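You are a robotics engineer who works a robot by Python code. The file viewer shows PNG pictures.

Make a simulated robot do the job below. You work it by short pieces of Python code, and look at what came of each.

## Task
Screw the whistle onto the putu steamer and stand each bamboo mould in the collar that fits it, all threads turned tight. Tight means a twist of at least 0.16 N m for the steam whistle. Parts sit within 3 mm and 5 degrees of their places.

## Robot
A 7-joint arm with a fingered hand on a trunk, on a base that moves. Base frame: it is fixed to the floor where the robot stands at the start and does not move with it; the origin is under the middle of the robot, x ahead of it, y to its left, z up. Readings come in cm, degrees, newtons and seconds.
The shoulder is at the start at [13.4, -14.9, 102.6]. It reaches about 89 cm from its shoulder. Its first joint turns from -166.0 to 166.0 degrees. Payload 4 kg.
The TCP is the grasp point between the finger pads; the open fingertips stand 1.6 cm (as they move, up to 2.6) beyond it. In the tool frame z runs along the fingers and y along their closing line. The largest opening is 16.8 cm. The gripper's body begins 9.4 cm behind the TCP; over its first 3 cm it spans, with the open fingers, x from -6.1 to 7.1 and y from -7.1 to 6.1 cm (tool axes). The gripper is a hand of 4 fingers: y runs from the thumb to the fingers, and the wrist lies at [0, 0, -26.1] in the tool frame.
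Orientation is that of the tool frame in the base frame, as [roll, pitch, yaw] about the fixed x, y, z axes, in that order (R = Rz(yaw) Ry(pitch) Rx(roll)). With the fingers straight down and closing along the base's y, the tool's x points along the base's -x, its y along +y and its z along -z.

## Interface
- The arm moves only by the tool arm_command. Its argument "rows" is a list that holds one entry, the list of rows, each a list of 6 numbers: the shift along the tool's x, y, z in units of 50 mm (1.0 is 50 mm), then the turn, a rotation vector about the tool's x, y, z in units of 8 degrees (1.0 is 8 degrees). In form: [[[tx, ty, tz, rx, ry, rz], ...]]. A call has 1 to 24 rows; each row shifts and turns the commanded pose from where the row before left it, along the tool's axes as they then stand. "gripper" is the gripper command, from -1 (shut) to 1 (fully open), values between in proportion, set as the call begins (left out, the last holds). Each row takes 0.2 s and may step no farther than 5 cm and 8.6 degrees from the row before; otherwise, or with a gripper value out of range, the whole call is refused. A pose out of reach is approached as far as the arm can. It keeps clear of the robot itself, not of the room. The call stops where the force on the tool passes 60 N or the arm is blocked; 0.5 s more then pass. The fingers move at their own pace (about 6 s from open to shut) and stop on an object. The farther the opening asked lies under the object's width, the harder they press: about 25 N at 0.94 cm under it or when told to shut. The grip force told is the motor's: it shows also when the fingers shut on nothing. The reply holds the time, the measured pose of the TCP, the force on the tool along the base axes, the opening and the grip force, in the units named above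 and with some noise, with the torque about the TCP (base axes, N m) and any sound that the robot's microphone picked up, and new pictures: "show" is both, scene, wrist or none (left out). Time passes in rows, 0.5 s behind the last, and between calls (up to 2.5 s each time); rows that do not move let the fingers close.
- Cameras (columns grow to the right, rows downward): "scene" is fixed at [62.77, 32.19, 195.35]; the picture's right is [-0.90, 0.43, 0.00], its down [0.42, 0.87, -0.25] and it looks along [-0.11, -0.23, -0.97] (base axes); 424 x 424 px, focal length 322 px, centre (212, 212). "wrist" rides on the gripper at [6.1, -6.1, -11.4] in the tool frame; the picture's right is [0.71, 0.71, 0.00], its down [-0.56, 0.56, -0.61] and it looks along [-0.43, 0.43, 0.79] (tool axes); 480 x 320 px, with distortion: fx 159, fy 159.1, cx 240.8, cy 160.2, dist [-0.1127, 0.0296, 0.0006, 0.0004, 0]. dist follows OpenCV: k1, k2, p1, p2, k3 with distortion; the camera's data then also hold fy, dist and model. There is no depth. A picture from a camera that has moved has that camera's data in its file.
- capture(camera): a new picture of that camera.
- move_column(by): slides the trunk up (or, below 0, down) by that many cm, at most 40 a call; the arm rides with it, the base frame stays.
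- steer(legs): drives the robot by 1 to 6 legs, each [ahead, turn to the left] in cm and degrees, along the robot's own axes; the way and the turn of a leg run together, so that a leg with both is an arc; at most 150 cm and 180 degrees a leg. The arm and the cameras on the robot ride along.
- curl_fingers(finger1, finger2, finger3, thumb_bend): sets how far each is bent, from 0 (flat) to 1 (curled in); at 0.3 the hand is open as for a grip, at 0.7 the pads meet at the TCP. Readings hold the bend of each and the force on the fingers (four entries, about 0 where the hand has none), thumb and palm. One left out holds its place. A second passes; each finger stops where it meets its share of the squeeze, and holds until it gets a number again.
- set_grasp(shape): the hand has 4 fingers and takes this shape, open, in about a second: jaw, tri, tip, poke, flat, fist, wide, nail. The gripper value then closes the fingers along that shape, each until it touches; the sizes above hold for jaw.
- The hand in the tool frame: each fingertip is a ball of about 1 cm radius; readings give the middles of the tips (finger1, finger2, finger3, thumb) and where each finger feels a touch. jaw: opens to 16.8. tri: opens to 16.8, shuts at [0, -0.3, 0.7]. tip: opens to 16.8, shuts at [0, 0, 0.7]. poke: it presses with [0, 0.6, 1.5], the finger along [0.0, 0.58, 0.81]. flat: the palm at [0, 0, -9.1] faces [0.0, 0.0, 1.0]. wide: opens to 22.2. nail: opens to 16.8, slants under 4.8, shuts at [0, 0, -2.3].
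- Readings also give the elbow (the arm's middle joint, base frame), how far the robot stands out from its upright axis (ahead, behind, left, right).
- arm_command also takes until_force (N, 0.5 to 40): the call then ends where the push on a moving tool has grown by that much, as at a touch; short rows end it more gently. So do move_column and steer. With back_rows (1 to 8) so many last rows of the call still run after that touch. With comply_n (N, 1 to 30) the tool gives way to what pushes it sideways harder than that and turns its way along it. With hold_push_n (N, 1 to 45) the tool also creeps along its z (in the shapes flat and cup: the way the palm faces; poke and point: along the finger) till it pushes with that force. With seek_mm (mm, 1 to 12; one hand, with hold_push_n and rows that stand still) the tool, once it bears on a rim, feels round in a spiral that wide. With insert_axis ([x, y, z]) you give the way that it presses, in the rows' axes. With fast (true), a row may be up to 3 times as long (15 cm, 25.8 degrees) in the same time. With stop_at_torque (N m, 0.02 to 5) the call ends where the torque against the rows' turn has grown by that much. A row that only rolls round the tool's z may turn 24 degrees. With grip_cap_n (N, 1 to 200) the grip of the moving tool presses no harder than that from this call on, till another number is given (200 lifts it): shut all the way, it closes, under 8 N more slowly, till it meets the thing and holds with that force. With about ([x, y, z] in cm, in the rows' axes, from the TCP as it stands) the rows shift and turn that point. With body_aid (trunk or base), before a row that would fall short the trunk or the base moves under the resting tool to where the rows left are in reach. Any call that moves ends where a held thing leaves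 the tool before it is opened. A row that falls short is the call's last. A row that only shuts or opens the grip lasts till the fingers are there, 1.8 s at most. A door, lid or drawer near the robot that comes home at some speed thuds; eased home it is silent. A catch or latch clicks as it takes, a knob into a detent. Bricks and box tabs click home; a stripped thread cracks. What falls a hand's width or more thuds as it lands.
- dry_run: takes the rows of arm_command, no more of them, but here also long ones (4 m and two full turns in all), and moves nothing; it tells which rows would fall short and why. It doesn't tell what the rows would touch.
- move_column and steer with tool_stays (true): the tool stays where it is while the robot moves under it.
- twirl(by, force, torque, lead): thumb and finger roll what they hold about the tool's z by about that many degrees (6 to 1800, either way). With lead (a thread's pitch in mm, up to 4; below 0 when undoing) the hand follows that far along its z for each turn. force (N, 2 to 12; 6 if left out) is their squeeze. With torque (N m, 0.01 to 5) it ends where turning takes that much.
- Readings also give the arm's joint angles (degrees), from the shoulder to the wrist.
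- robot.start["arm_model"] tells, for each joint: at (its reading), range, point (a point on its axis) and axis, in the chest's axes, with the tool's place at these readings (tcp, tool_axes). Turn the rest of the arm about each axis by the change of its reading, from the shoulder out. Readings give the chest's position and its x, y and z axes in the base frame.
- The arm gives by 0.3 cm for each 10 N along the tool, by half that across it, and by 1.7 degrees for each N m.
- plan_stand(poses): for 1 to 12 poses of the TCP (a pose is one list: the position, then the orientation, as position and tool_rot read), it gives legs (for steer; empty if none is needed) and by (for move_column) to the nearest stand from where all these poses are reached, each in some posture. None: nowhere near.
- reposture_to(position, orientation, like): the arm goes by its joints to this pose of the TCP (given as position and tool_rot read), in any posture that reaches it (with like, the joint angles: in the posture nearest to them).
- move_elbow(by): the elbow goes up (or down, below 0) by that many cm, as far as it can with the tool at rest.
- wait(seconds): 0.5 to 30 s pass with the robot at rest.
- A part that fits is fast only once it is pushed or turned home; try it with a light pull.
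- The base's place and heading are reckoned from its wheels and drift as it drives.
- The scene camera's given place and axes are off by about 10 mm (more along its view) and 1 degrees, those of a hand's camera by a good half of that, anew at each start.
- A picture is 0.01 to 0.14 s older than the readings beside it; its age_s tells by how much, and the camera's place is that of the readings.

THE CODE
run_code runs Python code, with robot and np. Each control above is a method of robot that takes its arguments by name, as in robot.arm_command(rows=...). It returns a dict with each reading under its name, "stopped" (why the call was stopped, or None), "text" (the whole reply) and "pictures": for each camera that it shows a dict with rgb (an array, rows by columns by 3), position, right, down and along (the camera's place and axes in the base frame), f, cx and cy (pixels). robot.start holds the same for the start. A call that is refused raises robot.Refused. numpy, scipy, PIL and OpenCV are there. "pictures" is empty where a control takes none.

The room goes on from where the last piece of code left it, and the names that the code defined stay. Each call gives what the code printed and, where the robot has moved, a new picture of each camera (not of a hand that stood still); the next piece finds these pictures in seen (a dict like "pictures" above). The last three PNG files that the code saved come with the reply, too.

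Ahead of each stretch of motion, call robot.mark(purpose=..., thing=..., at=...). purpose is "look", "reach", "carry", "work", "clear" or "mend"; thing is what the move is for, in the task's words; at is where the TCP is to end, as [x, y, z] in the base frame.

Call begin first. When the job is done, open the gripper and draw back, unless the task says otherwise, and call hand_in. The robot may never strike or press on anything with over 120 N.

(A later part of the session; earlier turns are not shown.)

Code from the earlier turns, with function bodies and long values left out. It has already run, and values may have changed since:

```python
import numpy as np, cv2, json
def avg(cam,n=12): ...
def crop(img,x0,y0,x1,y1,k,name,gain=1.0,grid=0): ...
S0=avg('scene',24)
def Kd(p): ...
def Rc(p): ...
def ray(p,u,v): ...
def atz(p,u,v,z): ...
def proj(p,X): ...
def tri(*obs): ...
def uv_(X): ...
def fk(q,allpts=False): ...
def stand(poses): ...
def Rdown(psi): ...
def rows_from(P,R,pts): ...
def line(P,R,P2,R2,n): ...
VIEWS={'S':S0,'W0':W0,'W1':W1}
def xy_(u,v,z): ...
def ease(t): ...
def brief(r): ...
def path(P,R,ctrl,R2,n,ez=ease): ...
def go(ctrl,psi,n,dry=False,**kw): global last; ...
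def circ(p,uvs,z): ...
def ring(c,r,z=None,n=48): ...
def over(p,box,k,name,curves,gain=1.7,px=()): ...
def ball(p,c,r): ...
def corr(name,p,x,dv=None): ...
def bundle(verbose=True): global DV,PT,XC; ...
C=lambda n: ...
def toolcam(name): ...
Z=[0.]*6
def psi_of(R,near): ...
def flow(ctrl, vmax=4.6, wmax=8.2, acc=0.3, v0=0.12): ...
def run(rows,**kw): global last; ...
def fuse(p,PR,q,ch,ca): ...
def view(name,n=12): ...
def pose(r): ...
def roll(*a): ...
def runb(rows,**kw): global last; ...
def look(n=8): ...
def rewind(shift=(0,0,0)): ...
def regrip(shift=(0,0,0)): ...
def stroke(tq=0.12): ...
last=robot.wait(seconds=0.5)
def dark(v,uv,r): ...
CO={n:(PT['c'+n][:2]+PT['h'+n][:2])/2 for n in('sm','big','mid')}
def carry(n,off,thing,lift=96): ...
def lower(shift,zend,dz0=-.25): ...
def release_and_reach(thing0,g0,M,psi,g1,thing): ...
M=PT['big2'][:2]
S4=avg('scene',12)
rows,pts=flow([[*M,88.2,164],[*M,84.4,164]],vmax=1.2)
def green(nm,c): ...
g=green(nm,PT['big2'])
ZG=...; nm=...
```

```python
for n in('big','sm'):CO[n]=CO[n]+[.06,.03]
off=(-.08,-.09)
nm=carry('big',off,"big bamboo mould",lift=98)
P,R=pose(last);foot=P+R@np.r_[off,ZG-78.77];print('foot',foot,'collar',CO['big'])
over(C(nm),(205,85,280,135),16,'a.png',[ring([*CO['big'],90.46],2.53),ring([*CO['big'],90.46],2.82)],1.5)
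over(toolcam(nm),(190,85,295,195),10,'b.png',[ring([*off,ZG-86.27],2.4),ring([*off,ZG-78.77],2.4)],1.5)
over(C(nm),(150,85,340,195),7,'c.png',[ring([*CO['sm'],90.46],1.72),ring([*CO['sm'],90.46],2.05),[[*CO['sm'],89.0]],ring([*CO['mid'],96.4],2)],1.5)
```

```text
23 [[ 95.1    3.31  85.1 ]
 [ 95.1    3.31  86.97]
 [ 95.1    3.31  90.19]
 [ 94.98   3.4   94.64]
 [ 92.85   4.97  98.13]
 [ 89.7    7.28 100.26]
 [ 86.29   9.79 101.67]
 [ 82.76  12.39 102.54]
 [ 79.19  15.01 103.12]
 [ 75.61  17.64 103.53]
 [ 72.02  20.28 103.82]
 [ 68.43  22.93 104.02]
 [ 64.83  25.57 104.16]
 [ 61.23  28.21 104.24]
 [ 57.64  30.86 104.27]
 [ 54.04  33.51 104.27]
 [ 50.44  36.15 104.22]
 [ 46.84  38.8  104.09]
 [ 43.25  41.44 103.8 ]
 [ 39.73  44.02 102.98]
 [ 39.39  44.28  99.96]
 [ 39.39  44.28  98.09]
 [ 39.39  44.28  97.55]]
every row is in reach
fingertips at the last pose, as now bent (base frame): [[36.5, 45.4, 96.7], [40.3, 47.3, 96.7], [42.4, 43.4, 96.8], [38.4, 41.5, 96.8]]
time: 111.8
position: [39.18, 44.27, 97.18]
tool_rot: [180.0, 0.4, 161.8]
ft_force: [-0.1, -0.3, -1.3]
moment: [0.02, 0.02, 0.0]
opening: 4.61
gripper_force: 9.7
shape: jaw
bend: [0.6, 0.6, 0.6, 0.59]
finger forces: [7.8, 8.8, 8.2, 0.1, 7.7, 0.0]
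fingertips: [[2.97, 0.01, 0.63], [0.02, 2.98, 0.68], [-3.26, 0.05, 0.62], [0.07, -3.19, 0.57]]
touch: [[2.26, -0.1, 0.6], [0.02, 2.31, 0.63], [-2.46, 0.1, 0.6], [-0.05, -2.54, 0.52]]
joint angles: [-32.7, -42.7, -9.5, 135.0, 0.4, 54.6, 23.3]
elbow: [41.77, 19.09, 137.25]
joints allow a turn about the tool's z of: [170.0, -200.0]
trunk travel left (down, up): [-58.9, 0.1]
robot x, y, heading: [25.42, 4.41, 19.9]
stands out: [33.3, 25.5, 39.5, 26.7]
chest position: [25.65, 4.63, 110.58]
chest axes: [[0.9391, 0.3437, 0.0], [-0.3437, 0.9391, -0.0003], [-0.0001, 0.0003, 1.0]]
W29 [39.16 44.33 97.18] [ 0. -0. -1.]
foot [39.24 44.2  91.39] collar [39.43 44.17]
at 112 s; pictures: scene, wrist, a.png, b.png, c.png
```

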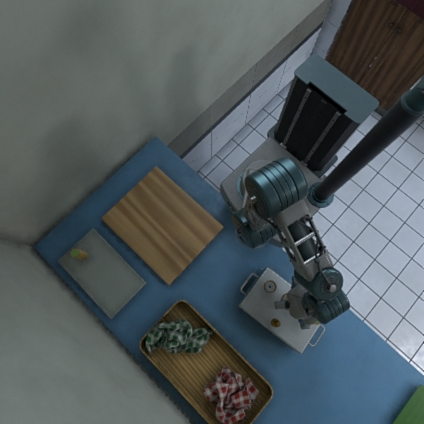

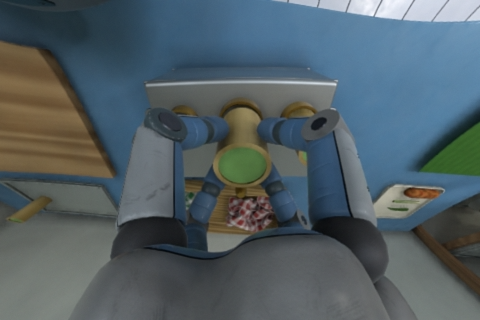

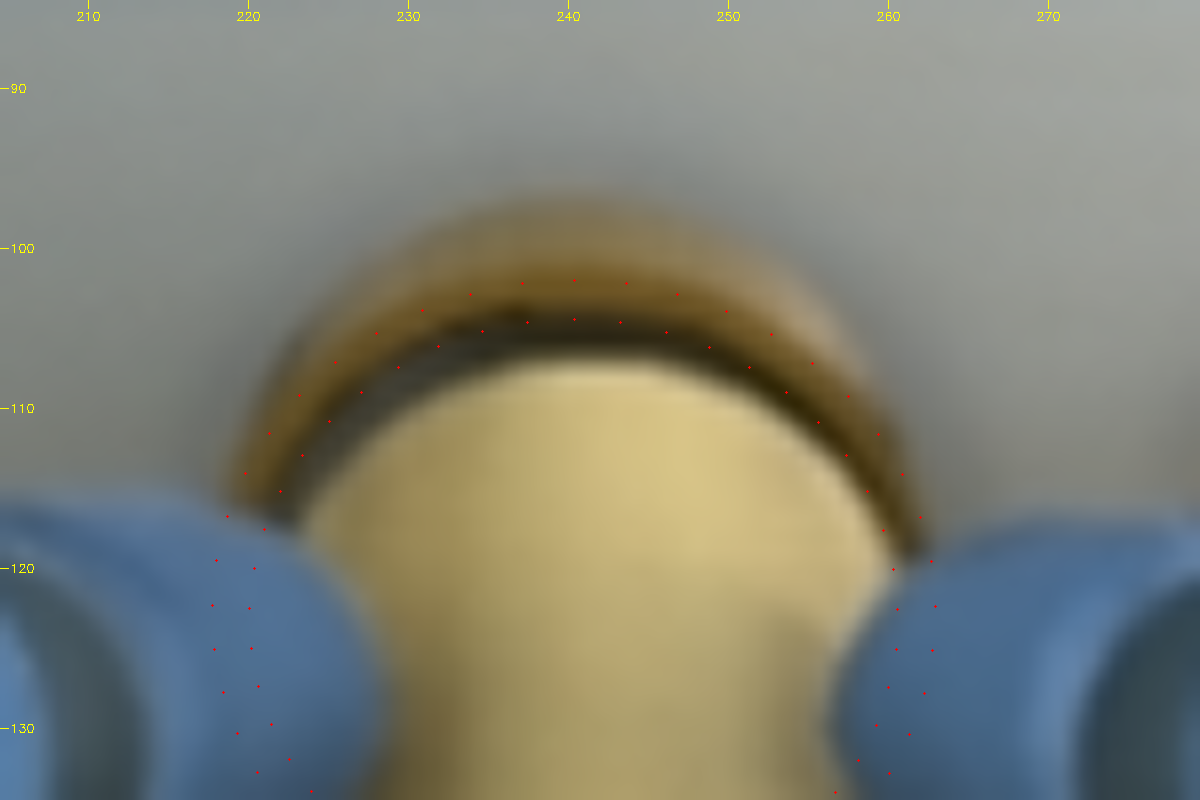

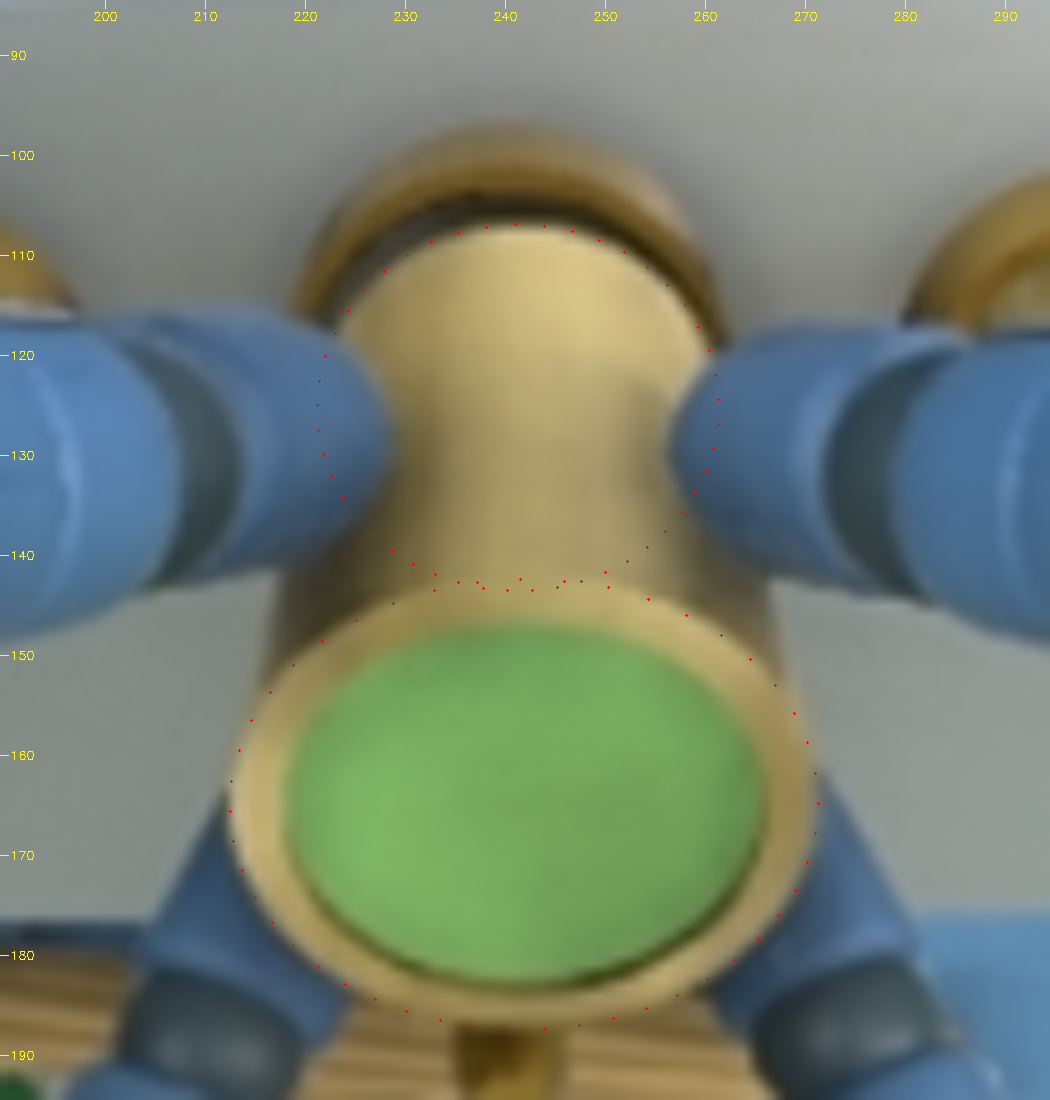

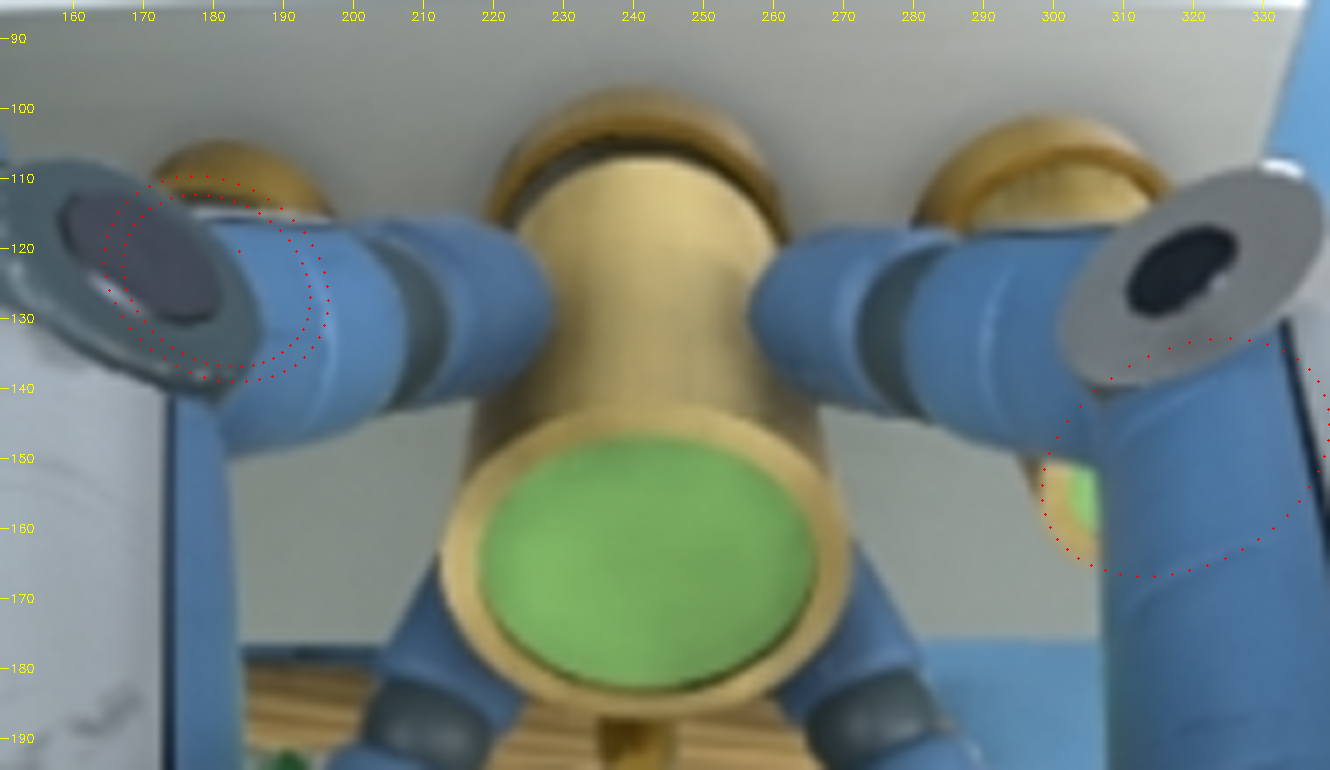

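```python
nm=lower((.165,-.105),94.3)
over(C(nm),(190,85,295,195),10,'a.png',[ring([*CO['big'],90.46],2.53),ring([*CO['big'],96.4],2.4)],1.5)
```

```text
{'stopped': "stopped in row 6: the force on the tool changed by as much as was asked; the commanded pose now lies on the row's line, as far along as the tool got", 'time': 113.5, 'position': [39.46, 44.43, 96.24], 'tool_rot': [-179.9, 0.3, 161.9], 'ft_force': [-0.6, -0.4, 0.4], 'moment': [-0.04, 0.02, -0.01], 'opening': 4.64, 'gripper_force': 10.3, 'finger forces': [8.5, 8.9, 8.7, 0.1, 8.7, 0.0], 'joint angles': [-32.4, -42.4, -8.1, 135.7, 0.3, 52.6, 22.8]}
W30 [39.44 44.44 96.27] [ 0. -0. -1.]
at 114 s; pictures: scene, wrist, a.png
```

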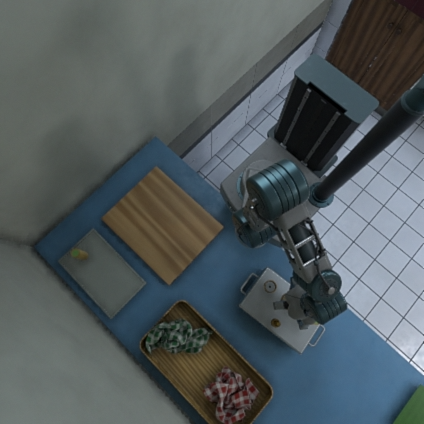

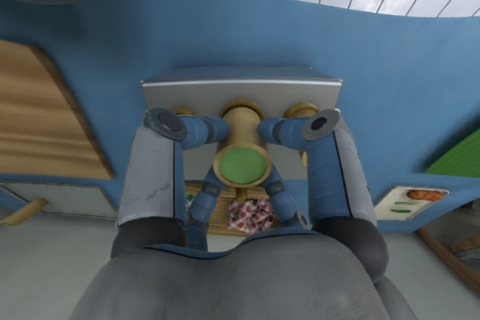

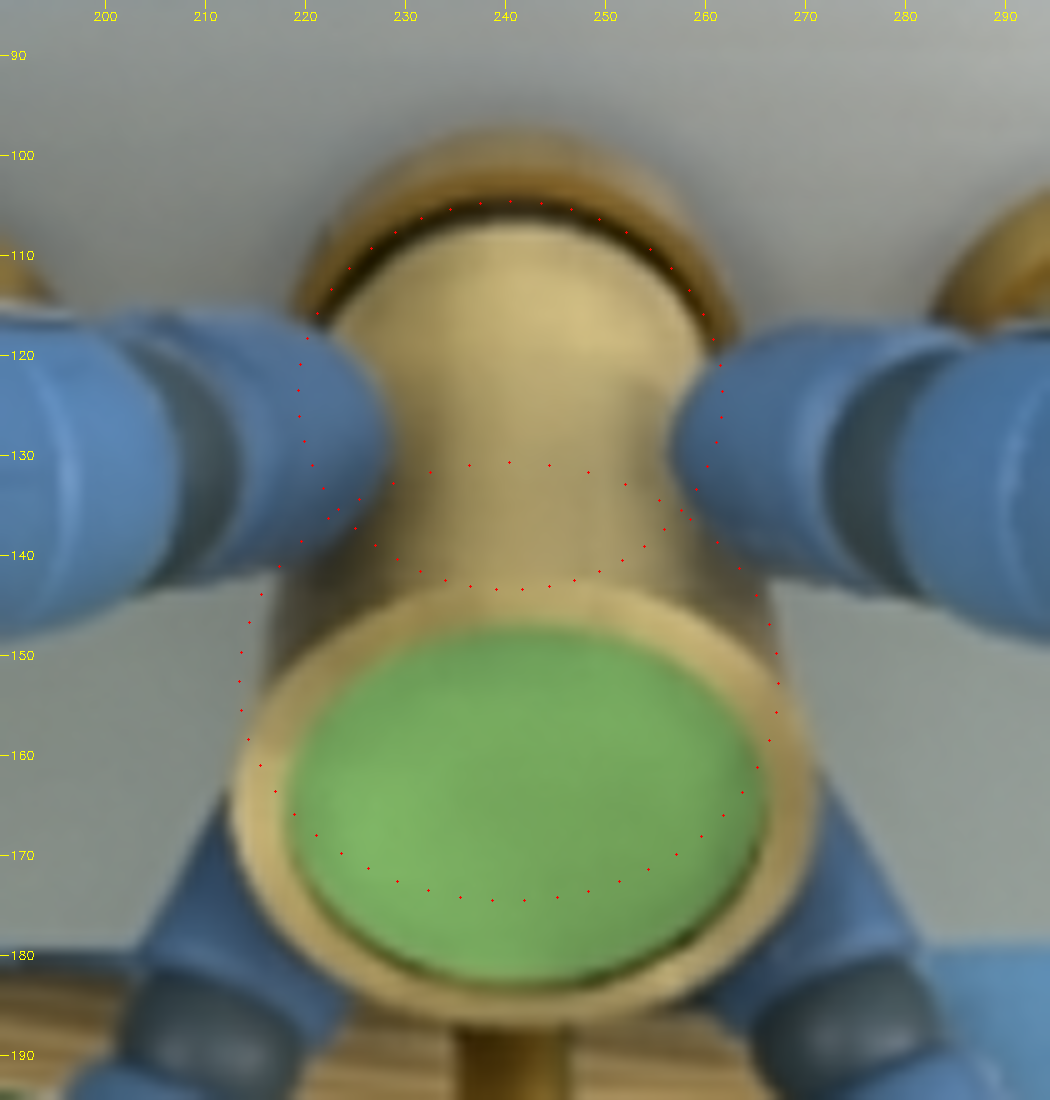

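```python
nm=lower((-.115,-.11),94.3,0.05)
over(C(nm),(190,85,295,195),10,'a.png',[ring([*CO['big'],90.46],2.53),ring([*CO['big'],96.4],2.4)],1.5)
```

```text
{'stopped': "stopped in row 5: the force on the tool changed by as much as was asked; the commanded pose now lies on the row's line, as far along as the tool got", 'time': 115.0, 'position': [39.32, 44.27, 96.2], 'tool_rot': [180.0, 0.3, 161.9], 'ft_force': [0.5, -0.8, -0.2], 'moment': [-0.02, 0.03, 0.01], 'opening': 4.65, 'gripper_force': 10.0, 'finger forces': [8.6, 9.4, 8.4, 0.1, 8.6, 0.0], 'joint angles': [-32.5, -42.6, -8.3, 136.2, 0.3, 52.1, 23.1]}
W31 [39.3  44.29 96.15] [ 0. -0. -1.]
at 115 s; pictures: scene, wrist, a.png
```

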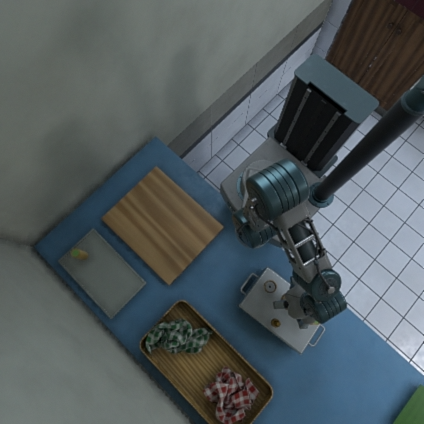

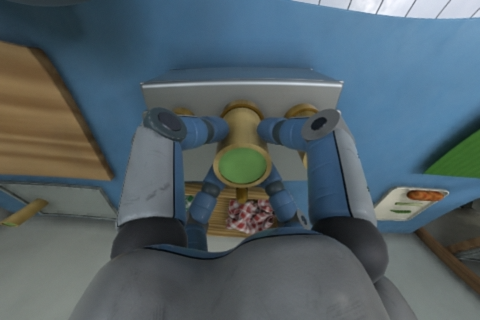

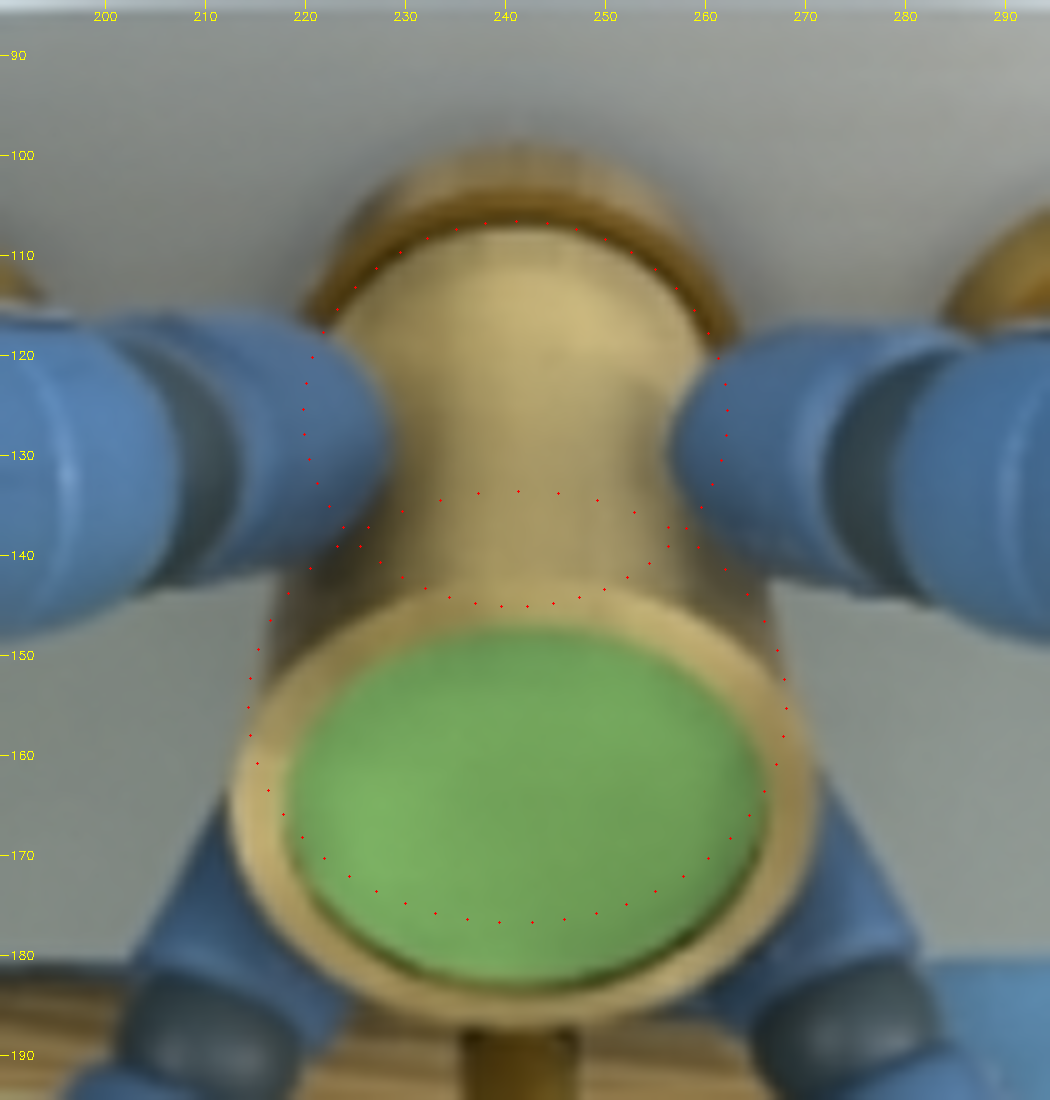

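```python
run([Z]*4,hold_push_n=5,seek_mm=2);nm=look()
over(C(nm),(190,85,295,195),10,'a.png',[ring([*CO['big'],90.46],2.53),ring([*CO['big'],96.4],2.4)],1.5)
```

```text
time: 133.9
position: [39.28, 44.19, 94.73]
tool_rot: [180.0, 0.3, 161.9]
ft_force: [0.1, -0.7, -0.4]
mean force: [-1.07, 0.15, 1.74]
moment: [0.03, 0.01, 0.01]
opening: 4.71
gripper_force: 9.6
shape: jaw
bend: [0.6, 0.6, 0.6, 0.59]
finger forces: [8.4, 8.4, 8.1, 0.0, 8.4, 0.0]
fingertips: [[2.97, 0.01, 0.63], [0.02, 2.98, 0.68], [-3.26, 0.05, 0.62], [0.07, -3.19, 0.57]]
touch: [[2.33, -0.08, 0.6], [0.16, 2.32, 0.56], [-2.59, 0.06, 0.56], [-0.13, -2.34, 0.58]]
joint angles: [-32.6, -42.5, -6.6, 137.8, 0.3, 48.8, 23.1]
elbow: [41.23, 19.94, 137.06]
joints allow a turn about the tool's z of: [170.0, -200.0]
the tool went since the first touch: [-0.09, -0.01, 0.01]
trunk travel left (down, up): [-59.0, 0.0]
robot x, y, heading: [25.42, 4.41, 19.9]
stands out: [33.3, 25.5, 39.4, 26.7]
chest position: [25.66, 4.61, 110.58]
chest axes: [[0.9391, 0.3438, 0.0], [-0.3438, 0.9391, -0.0001], [0.0, 0.0001, 1.0]]
W32 [39.31 44.22 94.78] [ 0. -0. -1.]
at 134 s; pictures: scene, wrist, a.png
```

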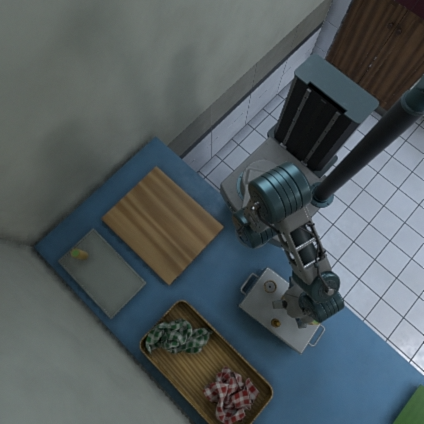

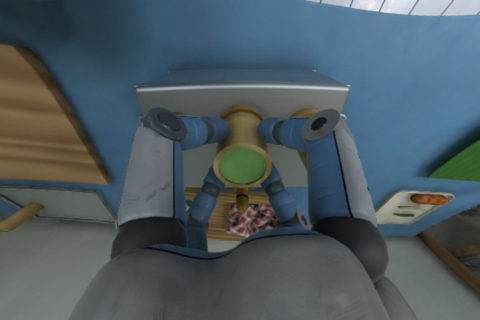

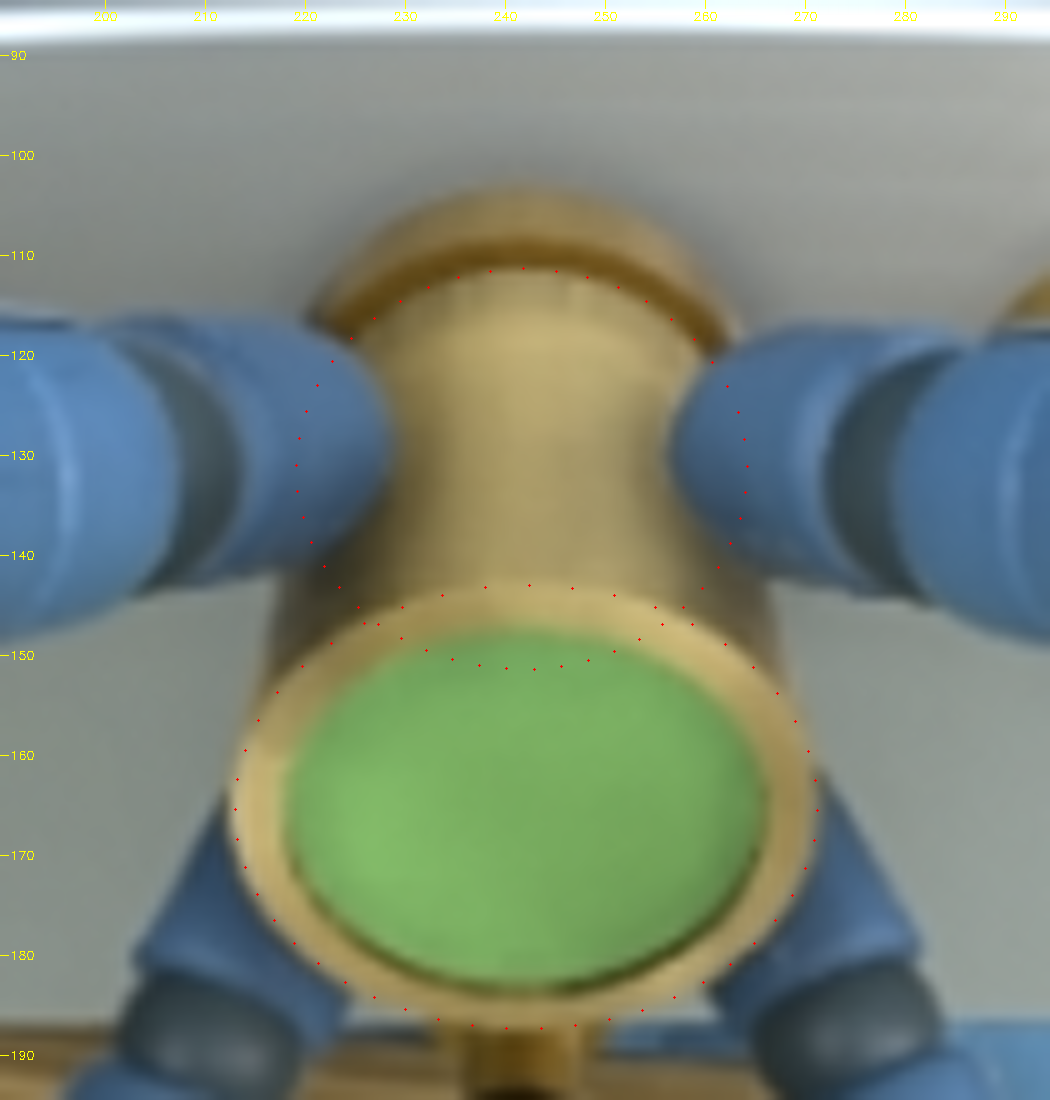

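```python
M=PT['smtop'][:2]
nm=release_and_reach("big bamboo mould",-0.25,M,162,-0.25,"small bamboo mould")
over(C(nm),(140,70,320,210),7,'a.png',[ring(PT['smtop'],1.6),ring(PT['smtop'],1.6,78.77)],1.8)
S4=avg('scene',12);crop(np.hstack([S0['rgb'][258:363,230:335],S4['rgb'][258:363,230:335]]),0,0,210,105,7,'b.png',1.4);print(green(nm,PT['smtop']),M)
```

```text
{'stopped': None, 'time': 135.2, 'position': [39.23, 44.11, 94.66], 'tool_rot': [180.0, 0.3, 161.9], 'ft_force': [0.2, -1.0, 0.6], 'moment': [-0.01, 0.01, 0.0], 'opening': 6.27, 'gripper_force': 0.1, 'finger forces': [0.0, 0.1, 0.1, 0.0, 0.1, 0.0], 'joint angles': [-32.7, -42.5, -6.4, 137.9, 0.3, 48.6, 23.1]}
mean force [-0.2, 0.1, 0.05]
22 every row is in reach
fingertips at the last pose, as now bent (base frame): [[93.6, 0.4, 88.9], [98.8, 3.0, 88.9], [101.4, -2.2, 88.9], [96.2, -4.8, 88.9]]
{'stopped': None, 'time': 139.9, 'position': [97.28, -0.85, 89.55], 'tool_rot': [-179.9, 0.0, 162.0], 'ft_force': [-0.4, 0.6, -0.1], 'moment': [0.03, 0.0, -0.01], 'opening': 6.19, 'gripper_force': 0.0, 'finger forces': [0.1, 0.0, 0.0, 0.0, 0.0, 0.0], 'joint angles': [33.9, -9.9, 50.5, 64.7, 0.2, 64.9, -76.1]}
W33 [97.3  -0.8  89.52] [-0. -0. -1.]
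[97.44 -0.91 86.28] [97.45 -0.86]
at 140 s; pictures: scene, wrist, a.png, b.png
```

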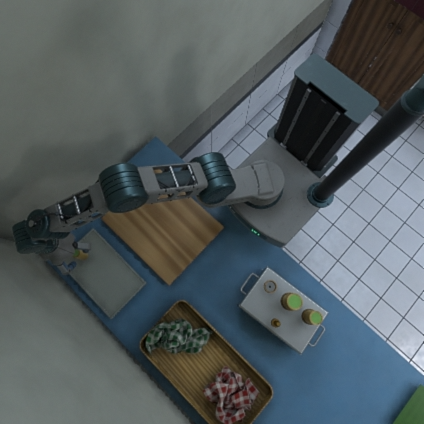

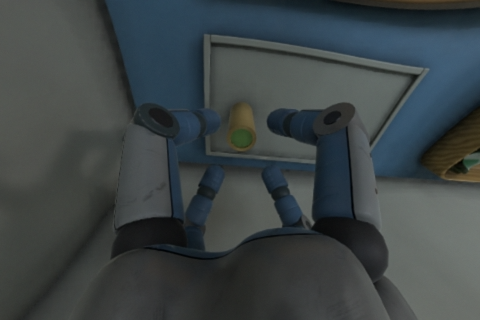

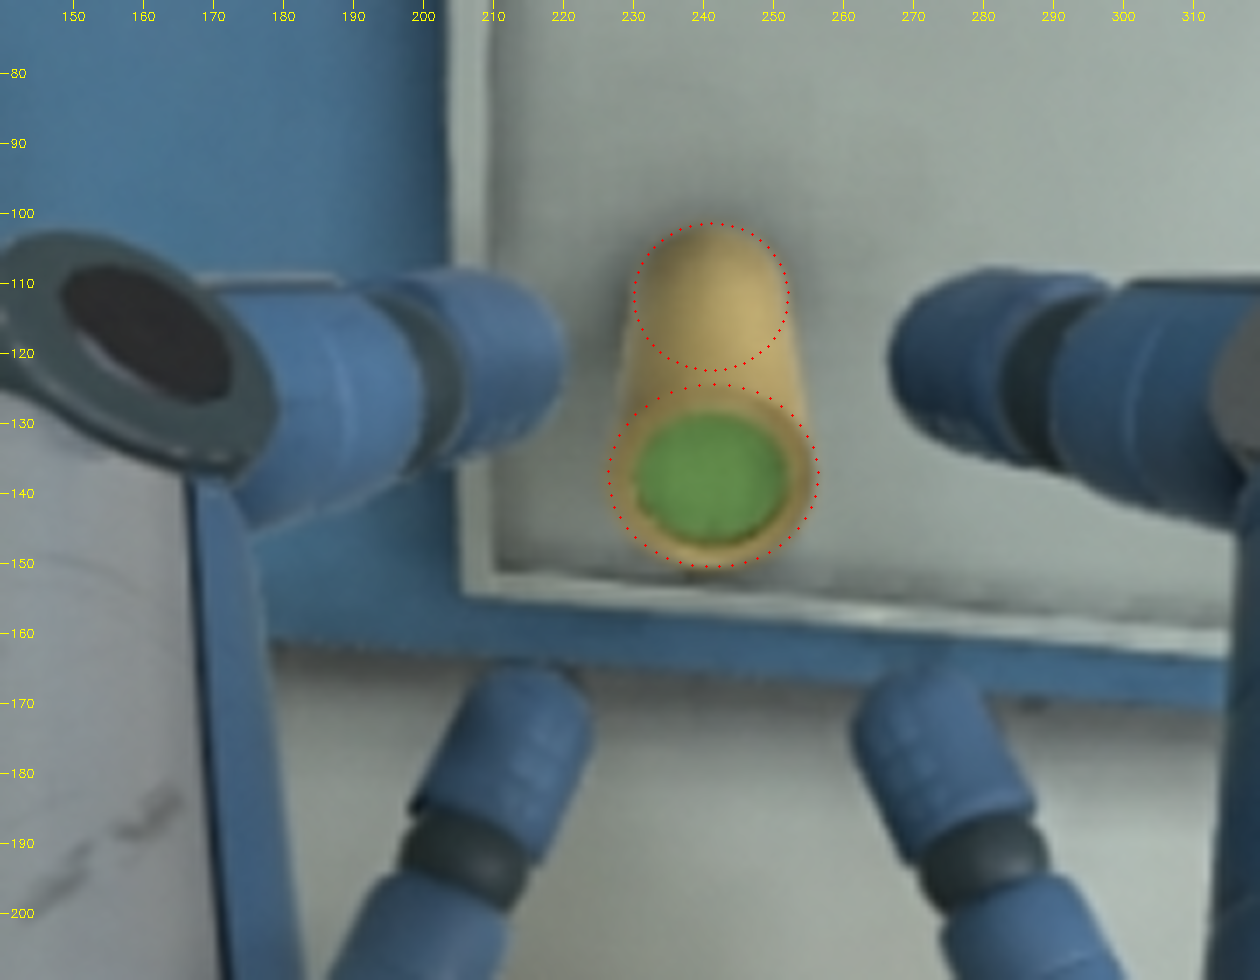

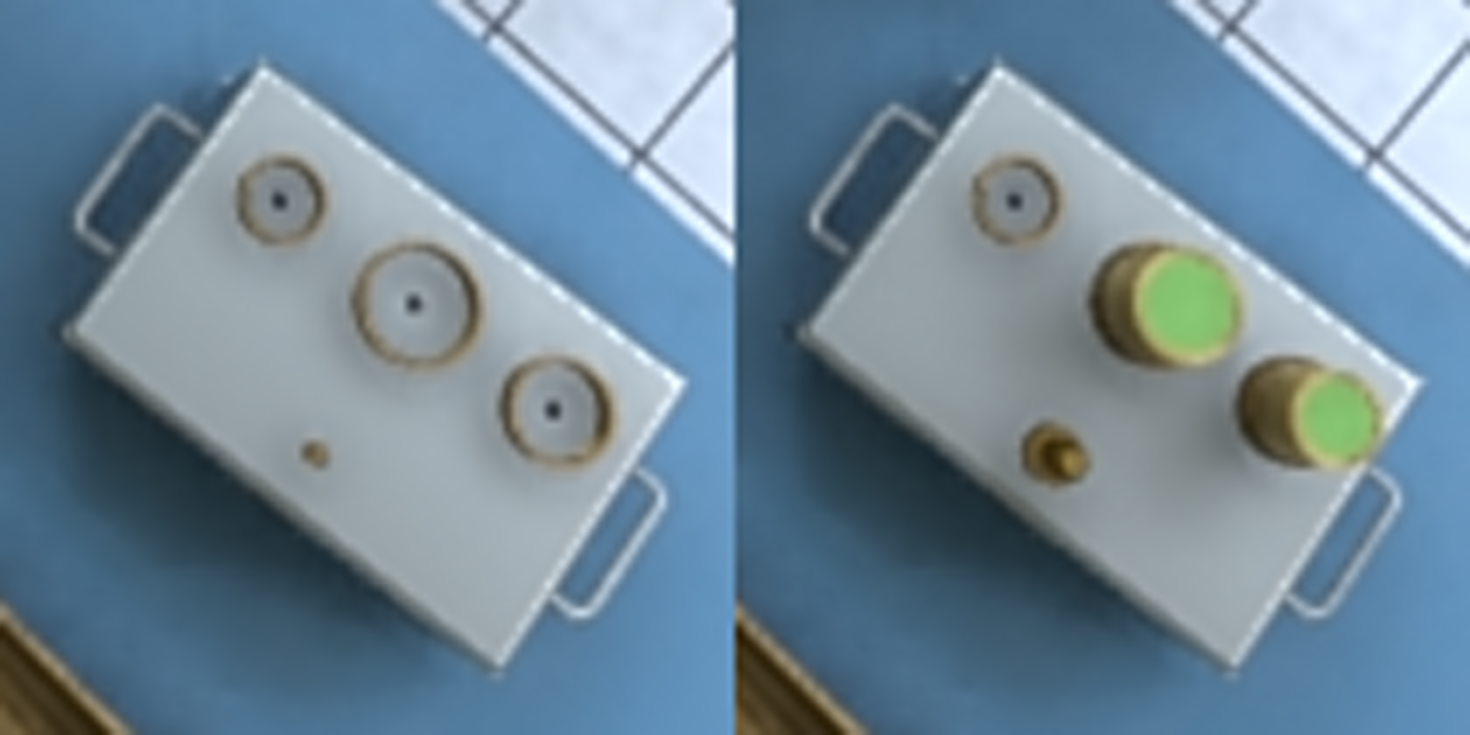

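```python
rows,pts=flow([[*M,88.2,162],[*M,84.4,162]],vmax=1.2)
runb(rows,until_force=5,gripper=-0.42);nm=look()
g=green(nm,PT['smtop']);print(g)
if not last['stopped'] and g is not None and np.linalg.norm(g[:2]-pose(last)[0][:2])<.35:
    run([Z]*5,gripper=-1,grip_cap_n=10);nm=look();ZG=pose(last)[0][2]
    over(toolcam(nm),(190,95,295,195),10,'b.png',[ring([0,0,ZG-86.27],1.6),ring([0,0,ZG-78.77],1.6)],1.8)
```

```text
{'stopped': None, 'time': 142.6, 'position': [97.7, -0.97, 84.45], 'tool_rot': [-179.9, 0.0, 162.0], 'ft_force': [0.0, -0.1, -0.7], 'moment': [0.01, 0.02, -0.01], 'opening': 4.88, 'gripper_force': 0.1, 'finger forces': [0.0, 0.0, 0.1, 0.1, 0.0, 0.0], 'joint angles': [33.7, -9.5, 56.4, 64.2, 0.2, 59.4, -76.3]}
W34 [97.67 -0.95 84.5 ] [-0. -0. -1.]
[97.37 -0.92 86.28]
time: 145.1
position: [97.71, -0.99, 84.42]
tool_rot: [-179.9, 0.0, 162.0]
ft_force: [0.3, 0.2, 0.3]
mean force: [-0.13, -0.05, -0.06]
moment: [0.01, 0.01, 0.0]
opening: 2.63
gripper_force: 9.7
shape: jaw
bend: [0.63, 0.63, 0.65, 0.64]
finger forces: [8.6, 8.7, 7.3, 0.0, 9.1, 0.0]
fingertips: [[2.52, 0.02, 0.66], [0.0, 2.39, 0.63], [-2.07, -0.01, 0.55], [-0.04, -2.08, 0.68]]
touch: [[1.8, -0.01, 0.65], [0.0, 1.79, 0.62], [-1.4, 0.14, 0.51], [0.09, -1.38, 0.69]]
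joint angles: [33.7, -9.5, 56.4, 64.1, 0.2, 59.4, -76.3]
elbow: [71.6, 0.89, 122.2]
joints allow a turn about the tool's z of: [260.0, -100.0]
trunk travel left (down, up): [-59.0, 0.0]
robot x, y, heading: [25.42, 4.41, 19.9]
stands out: [72.0, 25.5, 26.7, 36.2]
chest position: [25.67, 4.59, 110.58]
chest axes: [[0.9391, 0.3438, -0.0001], [-0.3438, 0.9391, 0.0001], [0.0001, 0.0, 1.0]]
W35 [97.7  -0.96 84.5 ] [-0. -0. -1.]
at 145 s; pictures: scene, wrist, b.png
```

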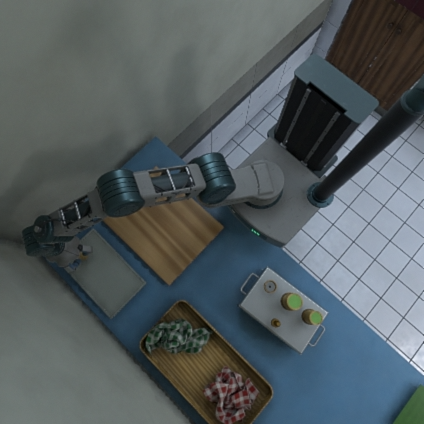

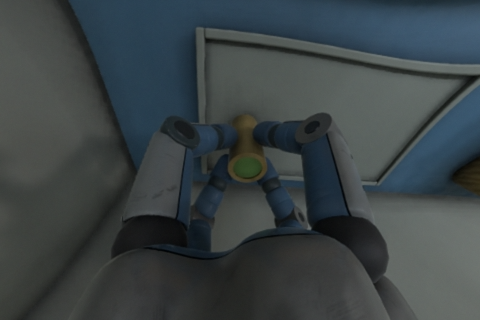

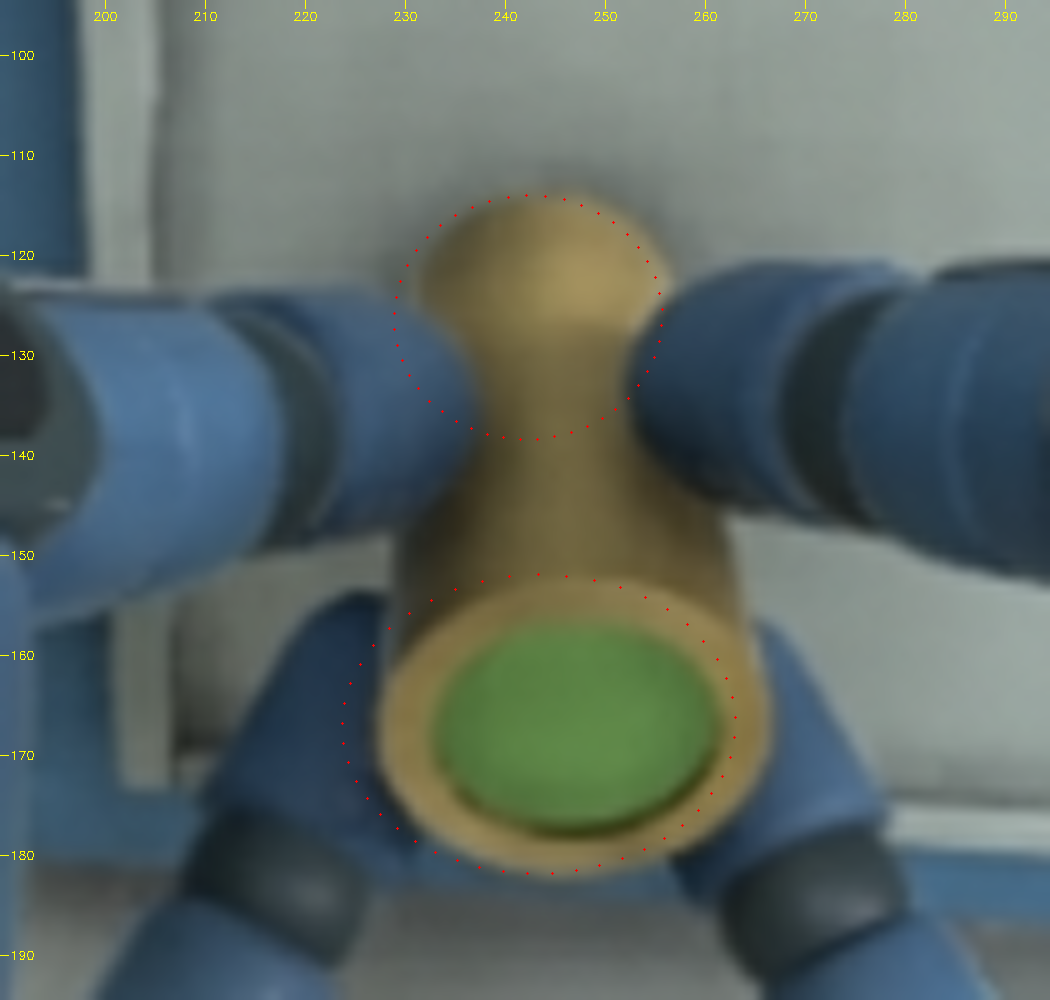

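```python
CO['sm']=CO['sm']+[-.03,-.05]
off=(.19,.12)
nm=carry('sm',off,"small bamboo mould",lift=96)
P,R=pose(last);foot=P+R@np.r_[off,ZG-78.77];print('foot',foot,'collar',CO['sm'])
over(C(nm),(215,95,272,135),20,'a.png',[ring([*CO['sm'],90.46],1.73),ring([*CO['sm'],90.46],2.03),ring(foot,1.6)],1.5)
```

```text
22 [[ 97.7   -0.96  85.04]
 [ 97.7   -0.96  86.94]
 [ 97.7   -0.96  90.2 ]
 [ 97.12  -0.55  94.58]
 [ 94.39   1.35  97.61]
 [ 91.16   3.6   99.83]
 [ 87.69   6.02 101.42]
 [ 84.07   8.55 102.42]
 [ 80.4   11.11 103.1 ]
 [ 76.71  13.68 103.56]
 [ 73.    16.26 103.89]
 [ 69.29  18.85 104.09]
 [ 65.58  21.44 104.21]
 [ 61.87  24.03 104.27]
 [ 58.16  26.61 104.28]
 [ 54.44  29.2  104.23]
 [ 50.73  31.79 104.11]
 [ 47.03  34.37 103.83]
 [ 43.39  36.91 102.99]
 [ 43.03  37.16  99.93]
 [ 43.03  37.16  98.03]
 [ 43.03  37.16  97.49]]
every row is in reach
fingertips at the last pose, as now bent (base frame): [[40.7, 38.0, 96.9], [43.8, 39.5, 96.9], [45.1, 36.6, 96.9], [42.4, 35.2, 96.8]]
time: 150.0
position: [42.94, 37.32, 97.51]
tool_rot: [-179.9, 0.1, 162.0]
ft_force: [-0.1, -0.3, -0.7]
moment: [0.01, -0.03, -0.02]
opening: 2.71
gripper_force: 10.2
shape: jaw
bend: [0.63, 0.63, 0.65, 0.64]
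finger forces: [9.7, 9.9, 7.7, 0.0, 9.9, 0.0]
fingertips: [[2.52, 0.02, 0.66], [0.0, 2.39, 0.63], [-2.07, -0.01, 0.55], [0.0, -2.1, 0.59]]
touch: [[1.84, 0.0, 0.6], [0.18, 1.73, 0.62], [-1.42, 0.1, 0.56], [0.1, -1.36, 0.59]]
joint angles: [-23.9, -47.2, -22.5, 145.8, 0.1, 56.9, 19.1]
elbow: [43.2, 11.39, 135.91]
joints allow a turn about the tool's z of: [150.0, -200.0]
trunk travel left (down, up): [-59.0, 0.0]
robot x, y, heading: [25.42, 4.4, 19.9]
stands out: [33.7, 25.5, 31.3, 26.7]
chest position: [25.65, 4.62, 110.61]
chest axes: [[0.9391, 0.3437, 0.0], [-0.3437, 0.9391, -0.0002], [0.0, 0.0002, 1.0]]
W36 [42.89 37.35 97.45] [-0. -0. -1.]
foot [42.74 37.51 91.72] collar [42.89 37.33]
at 150 s; pictures: scene, wrist, a.png
```

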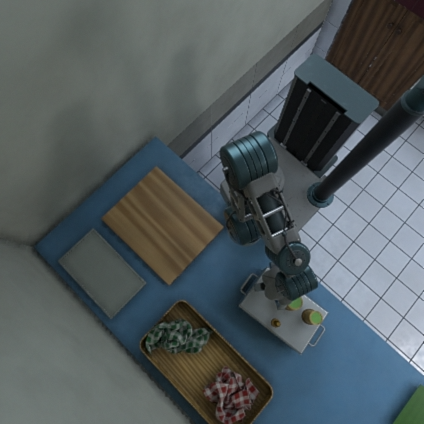

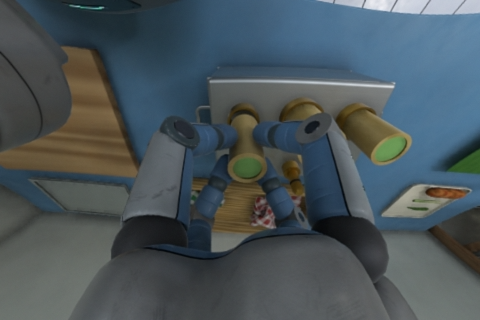

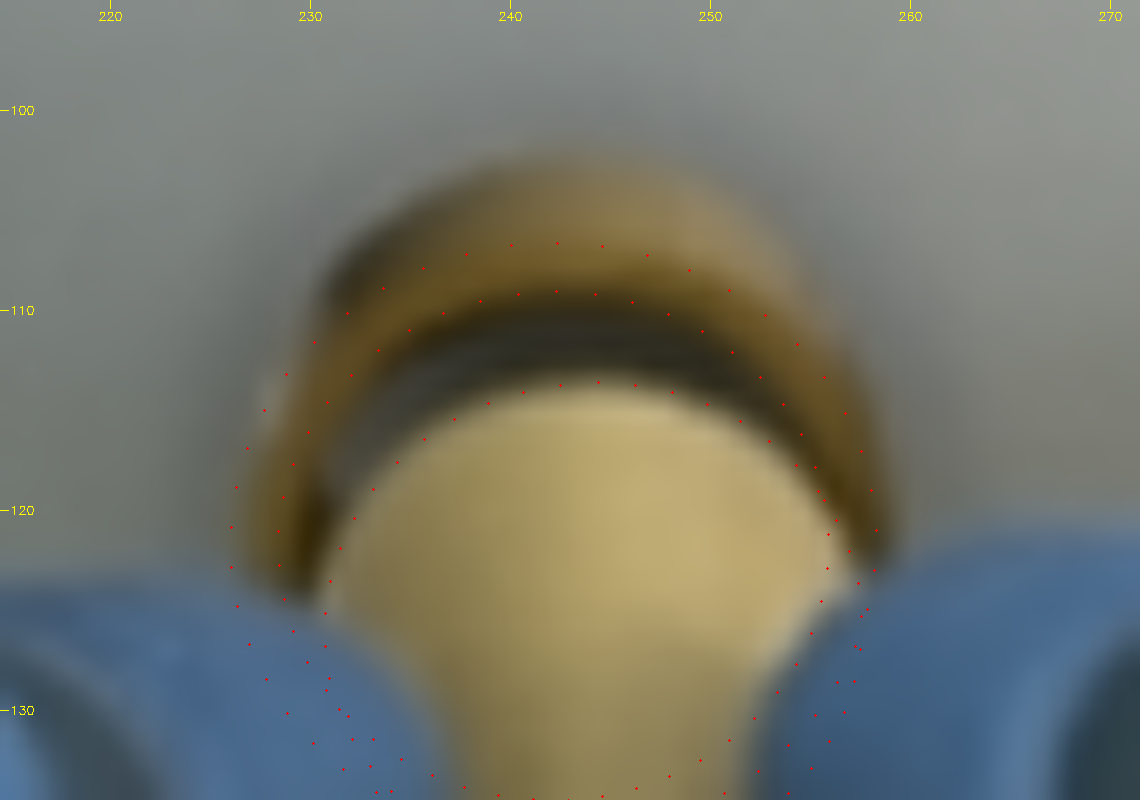

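```python
d=robot.dry_run(rows=[[[0,0,.1,0,0,0]]*7])['text'];print(d)
assert d.startswith('every')
nm=lower((.08,-.07),94.3)
over(C(nm),(190,85,295,195),10,'a.png',[ring([*CO['sm'],90.46],1.73),ring([*CO['sm'],96.4],1.6)],1.5)
over(C(nm),(215,95,272,135),20,'b.png',[],1.5)
```

```text
every row is in reach
fingertips at the last pose, as now bent (base frame): [[40.7, 38.0, 93.4], [43.8, 39.5, 93.4], [45.1, 36.6, 93.4], [42.4, 35.2, 93.4]]
{'stopped': "stopped in row 13: the force on the tool changed by as much as was asked; the commanded pose now lies on the row's line, as far along as the tool got", 'time': 153.2, 'position': [42.98, 37.23, 94.63], 'tool_rot': [-179.9, 0.1, 162.0], 'ft_force': [0.3, -0.2, 2.2], 'moment': [-0.02, 0.0, 0.01], 'opening': 2.73, 'gripper_force': 10.3, 'finger forces': [9.9, 10.0, 7.4, 0.0, 9.8, 0.1], 'joint angles': [-8.8, -68.3, -10.2, 141.6, 0.0, 48.7, 25.2]}
W37 [43.02 37.25 94.62] [ 0. -0. -1.]
at 153 s; pictures: scene, wrist, a.png, b.png
```

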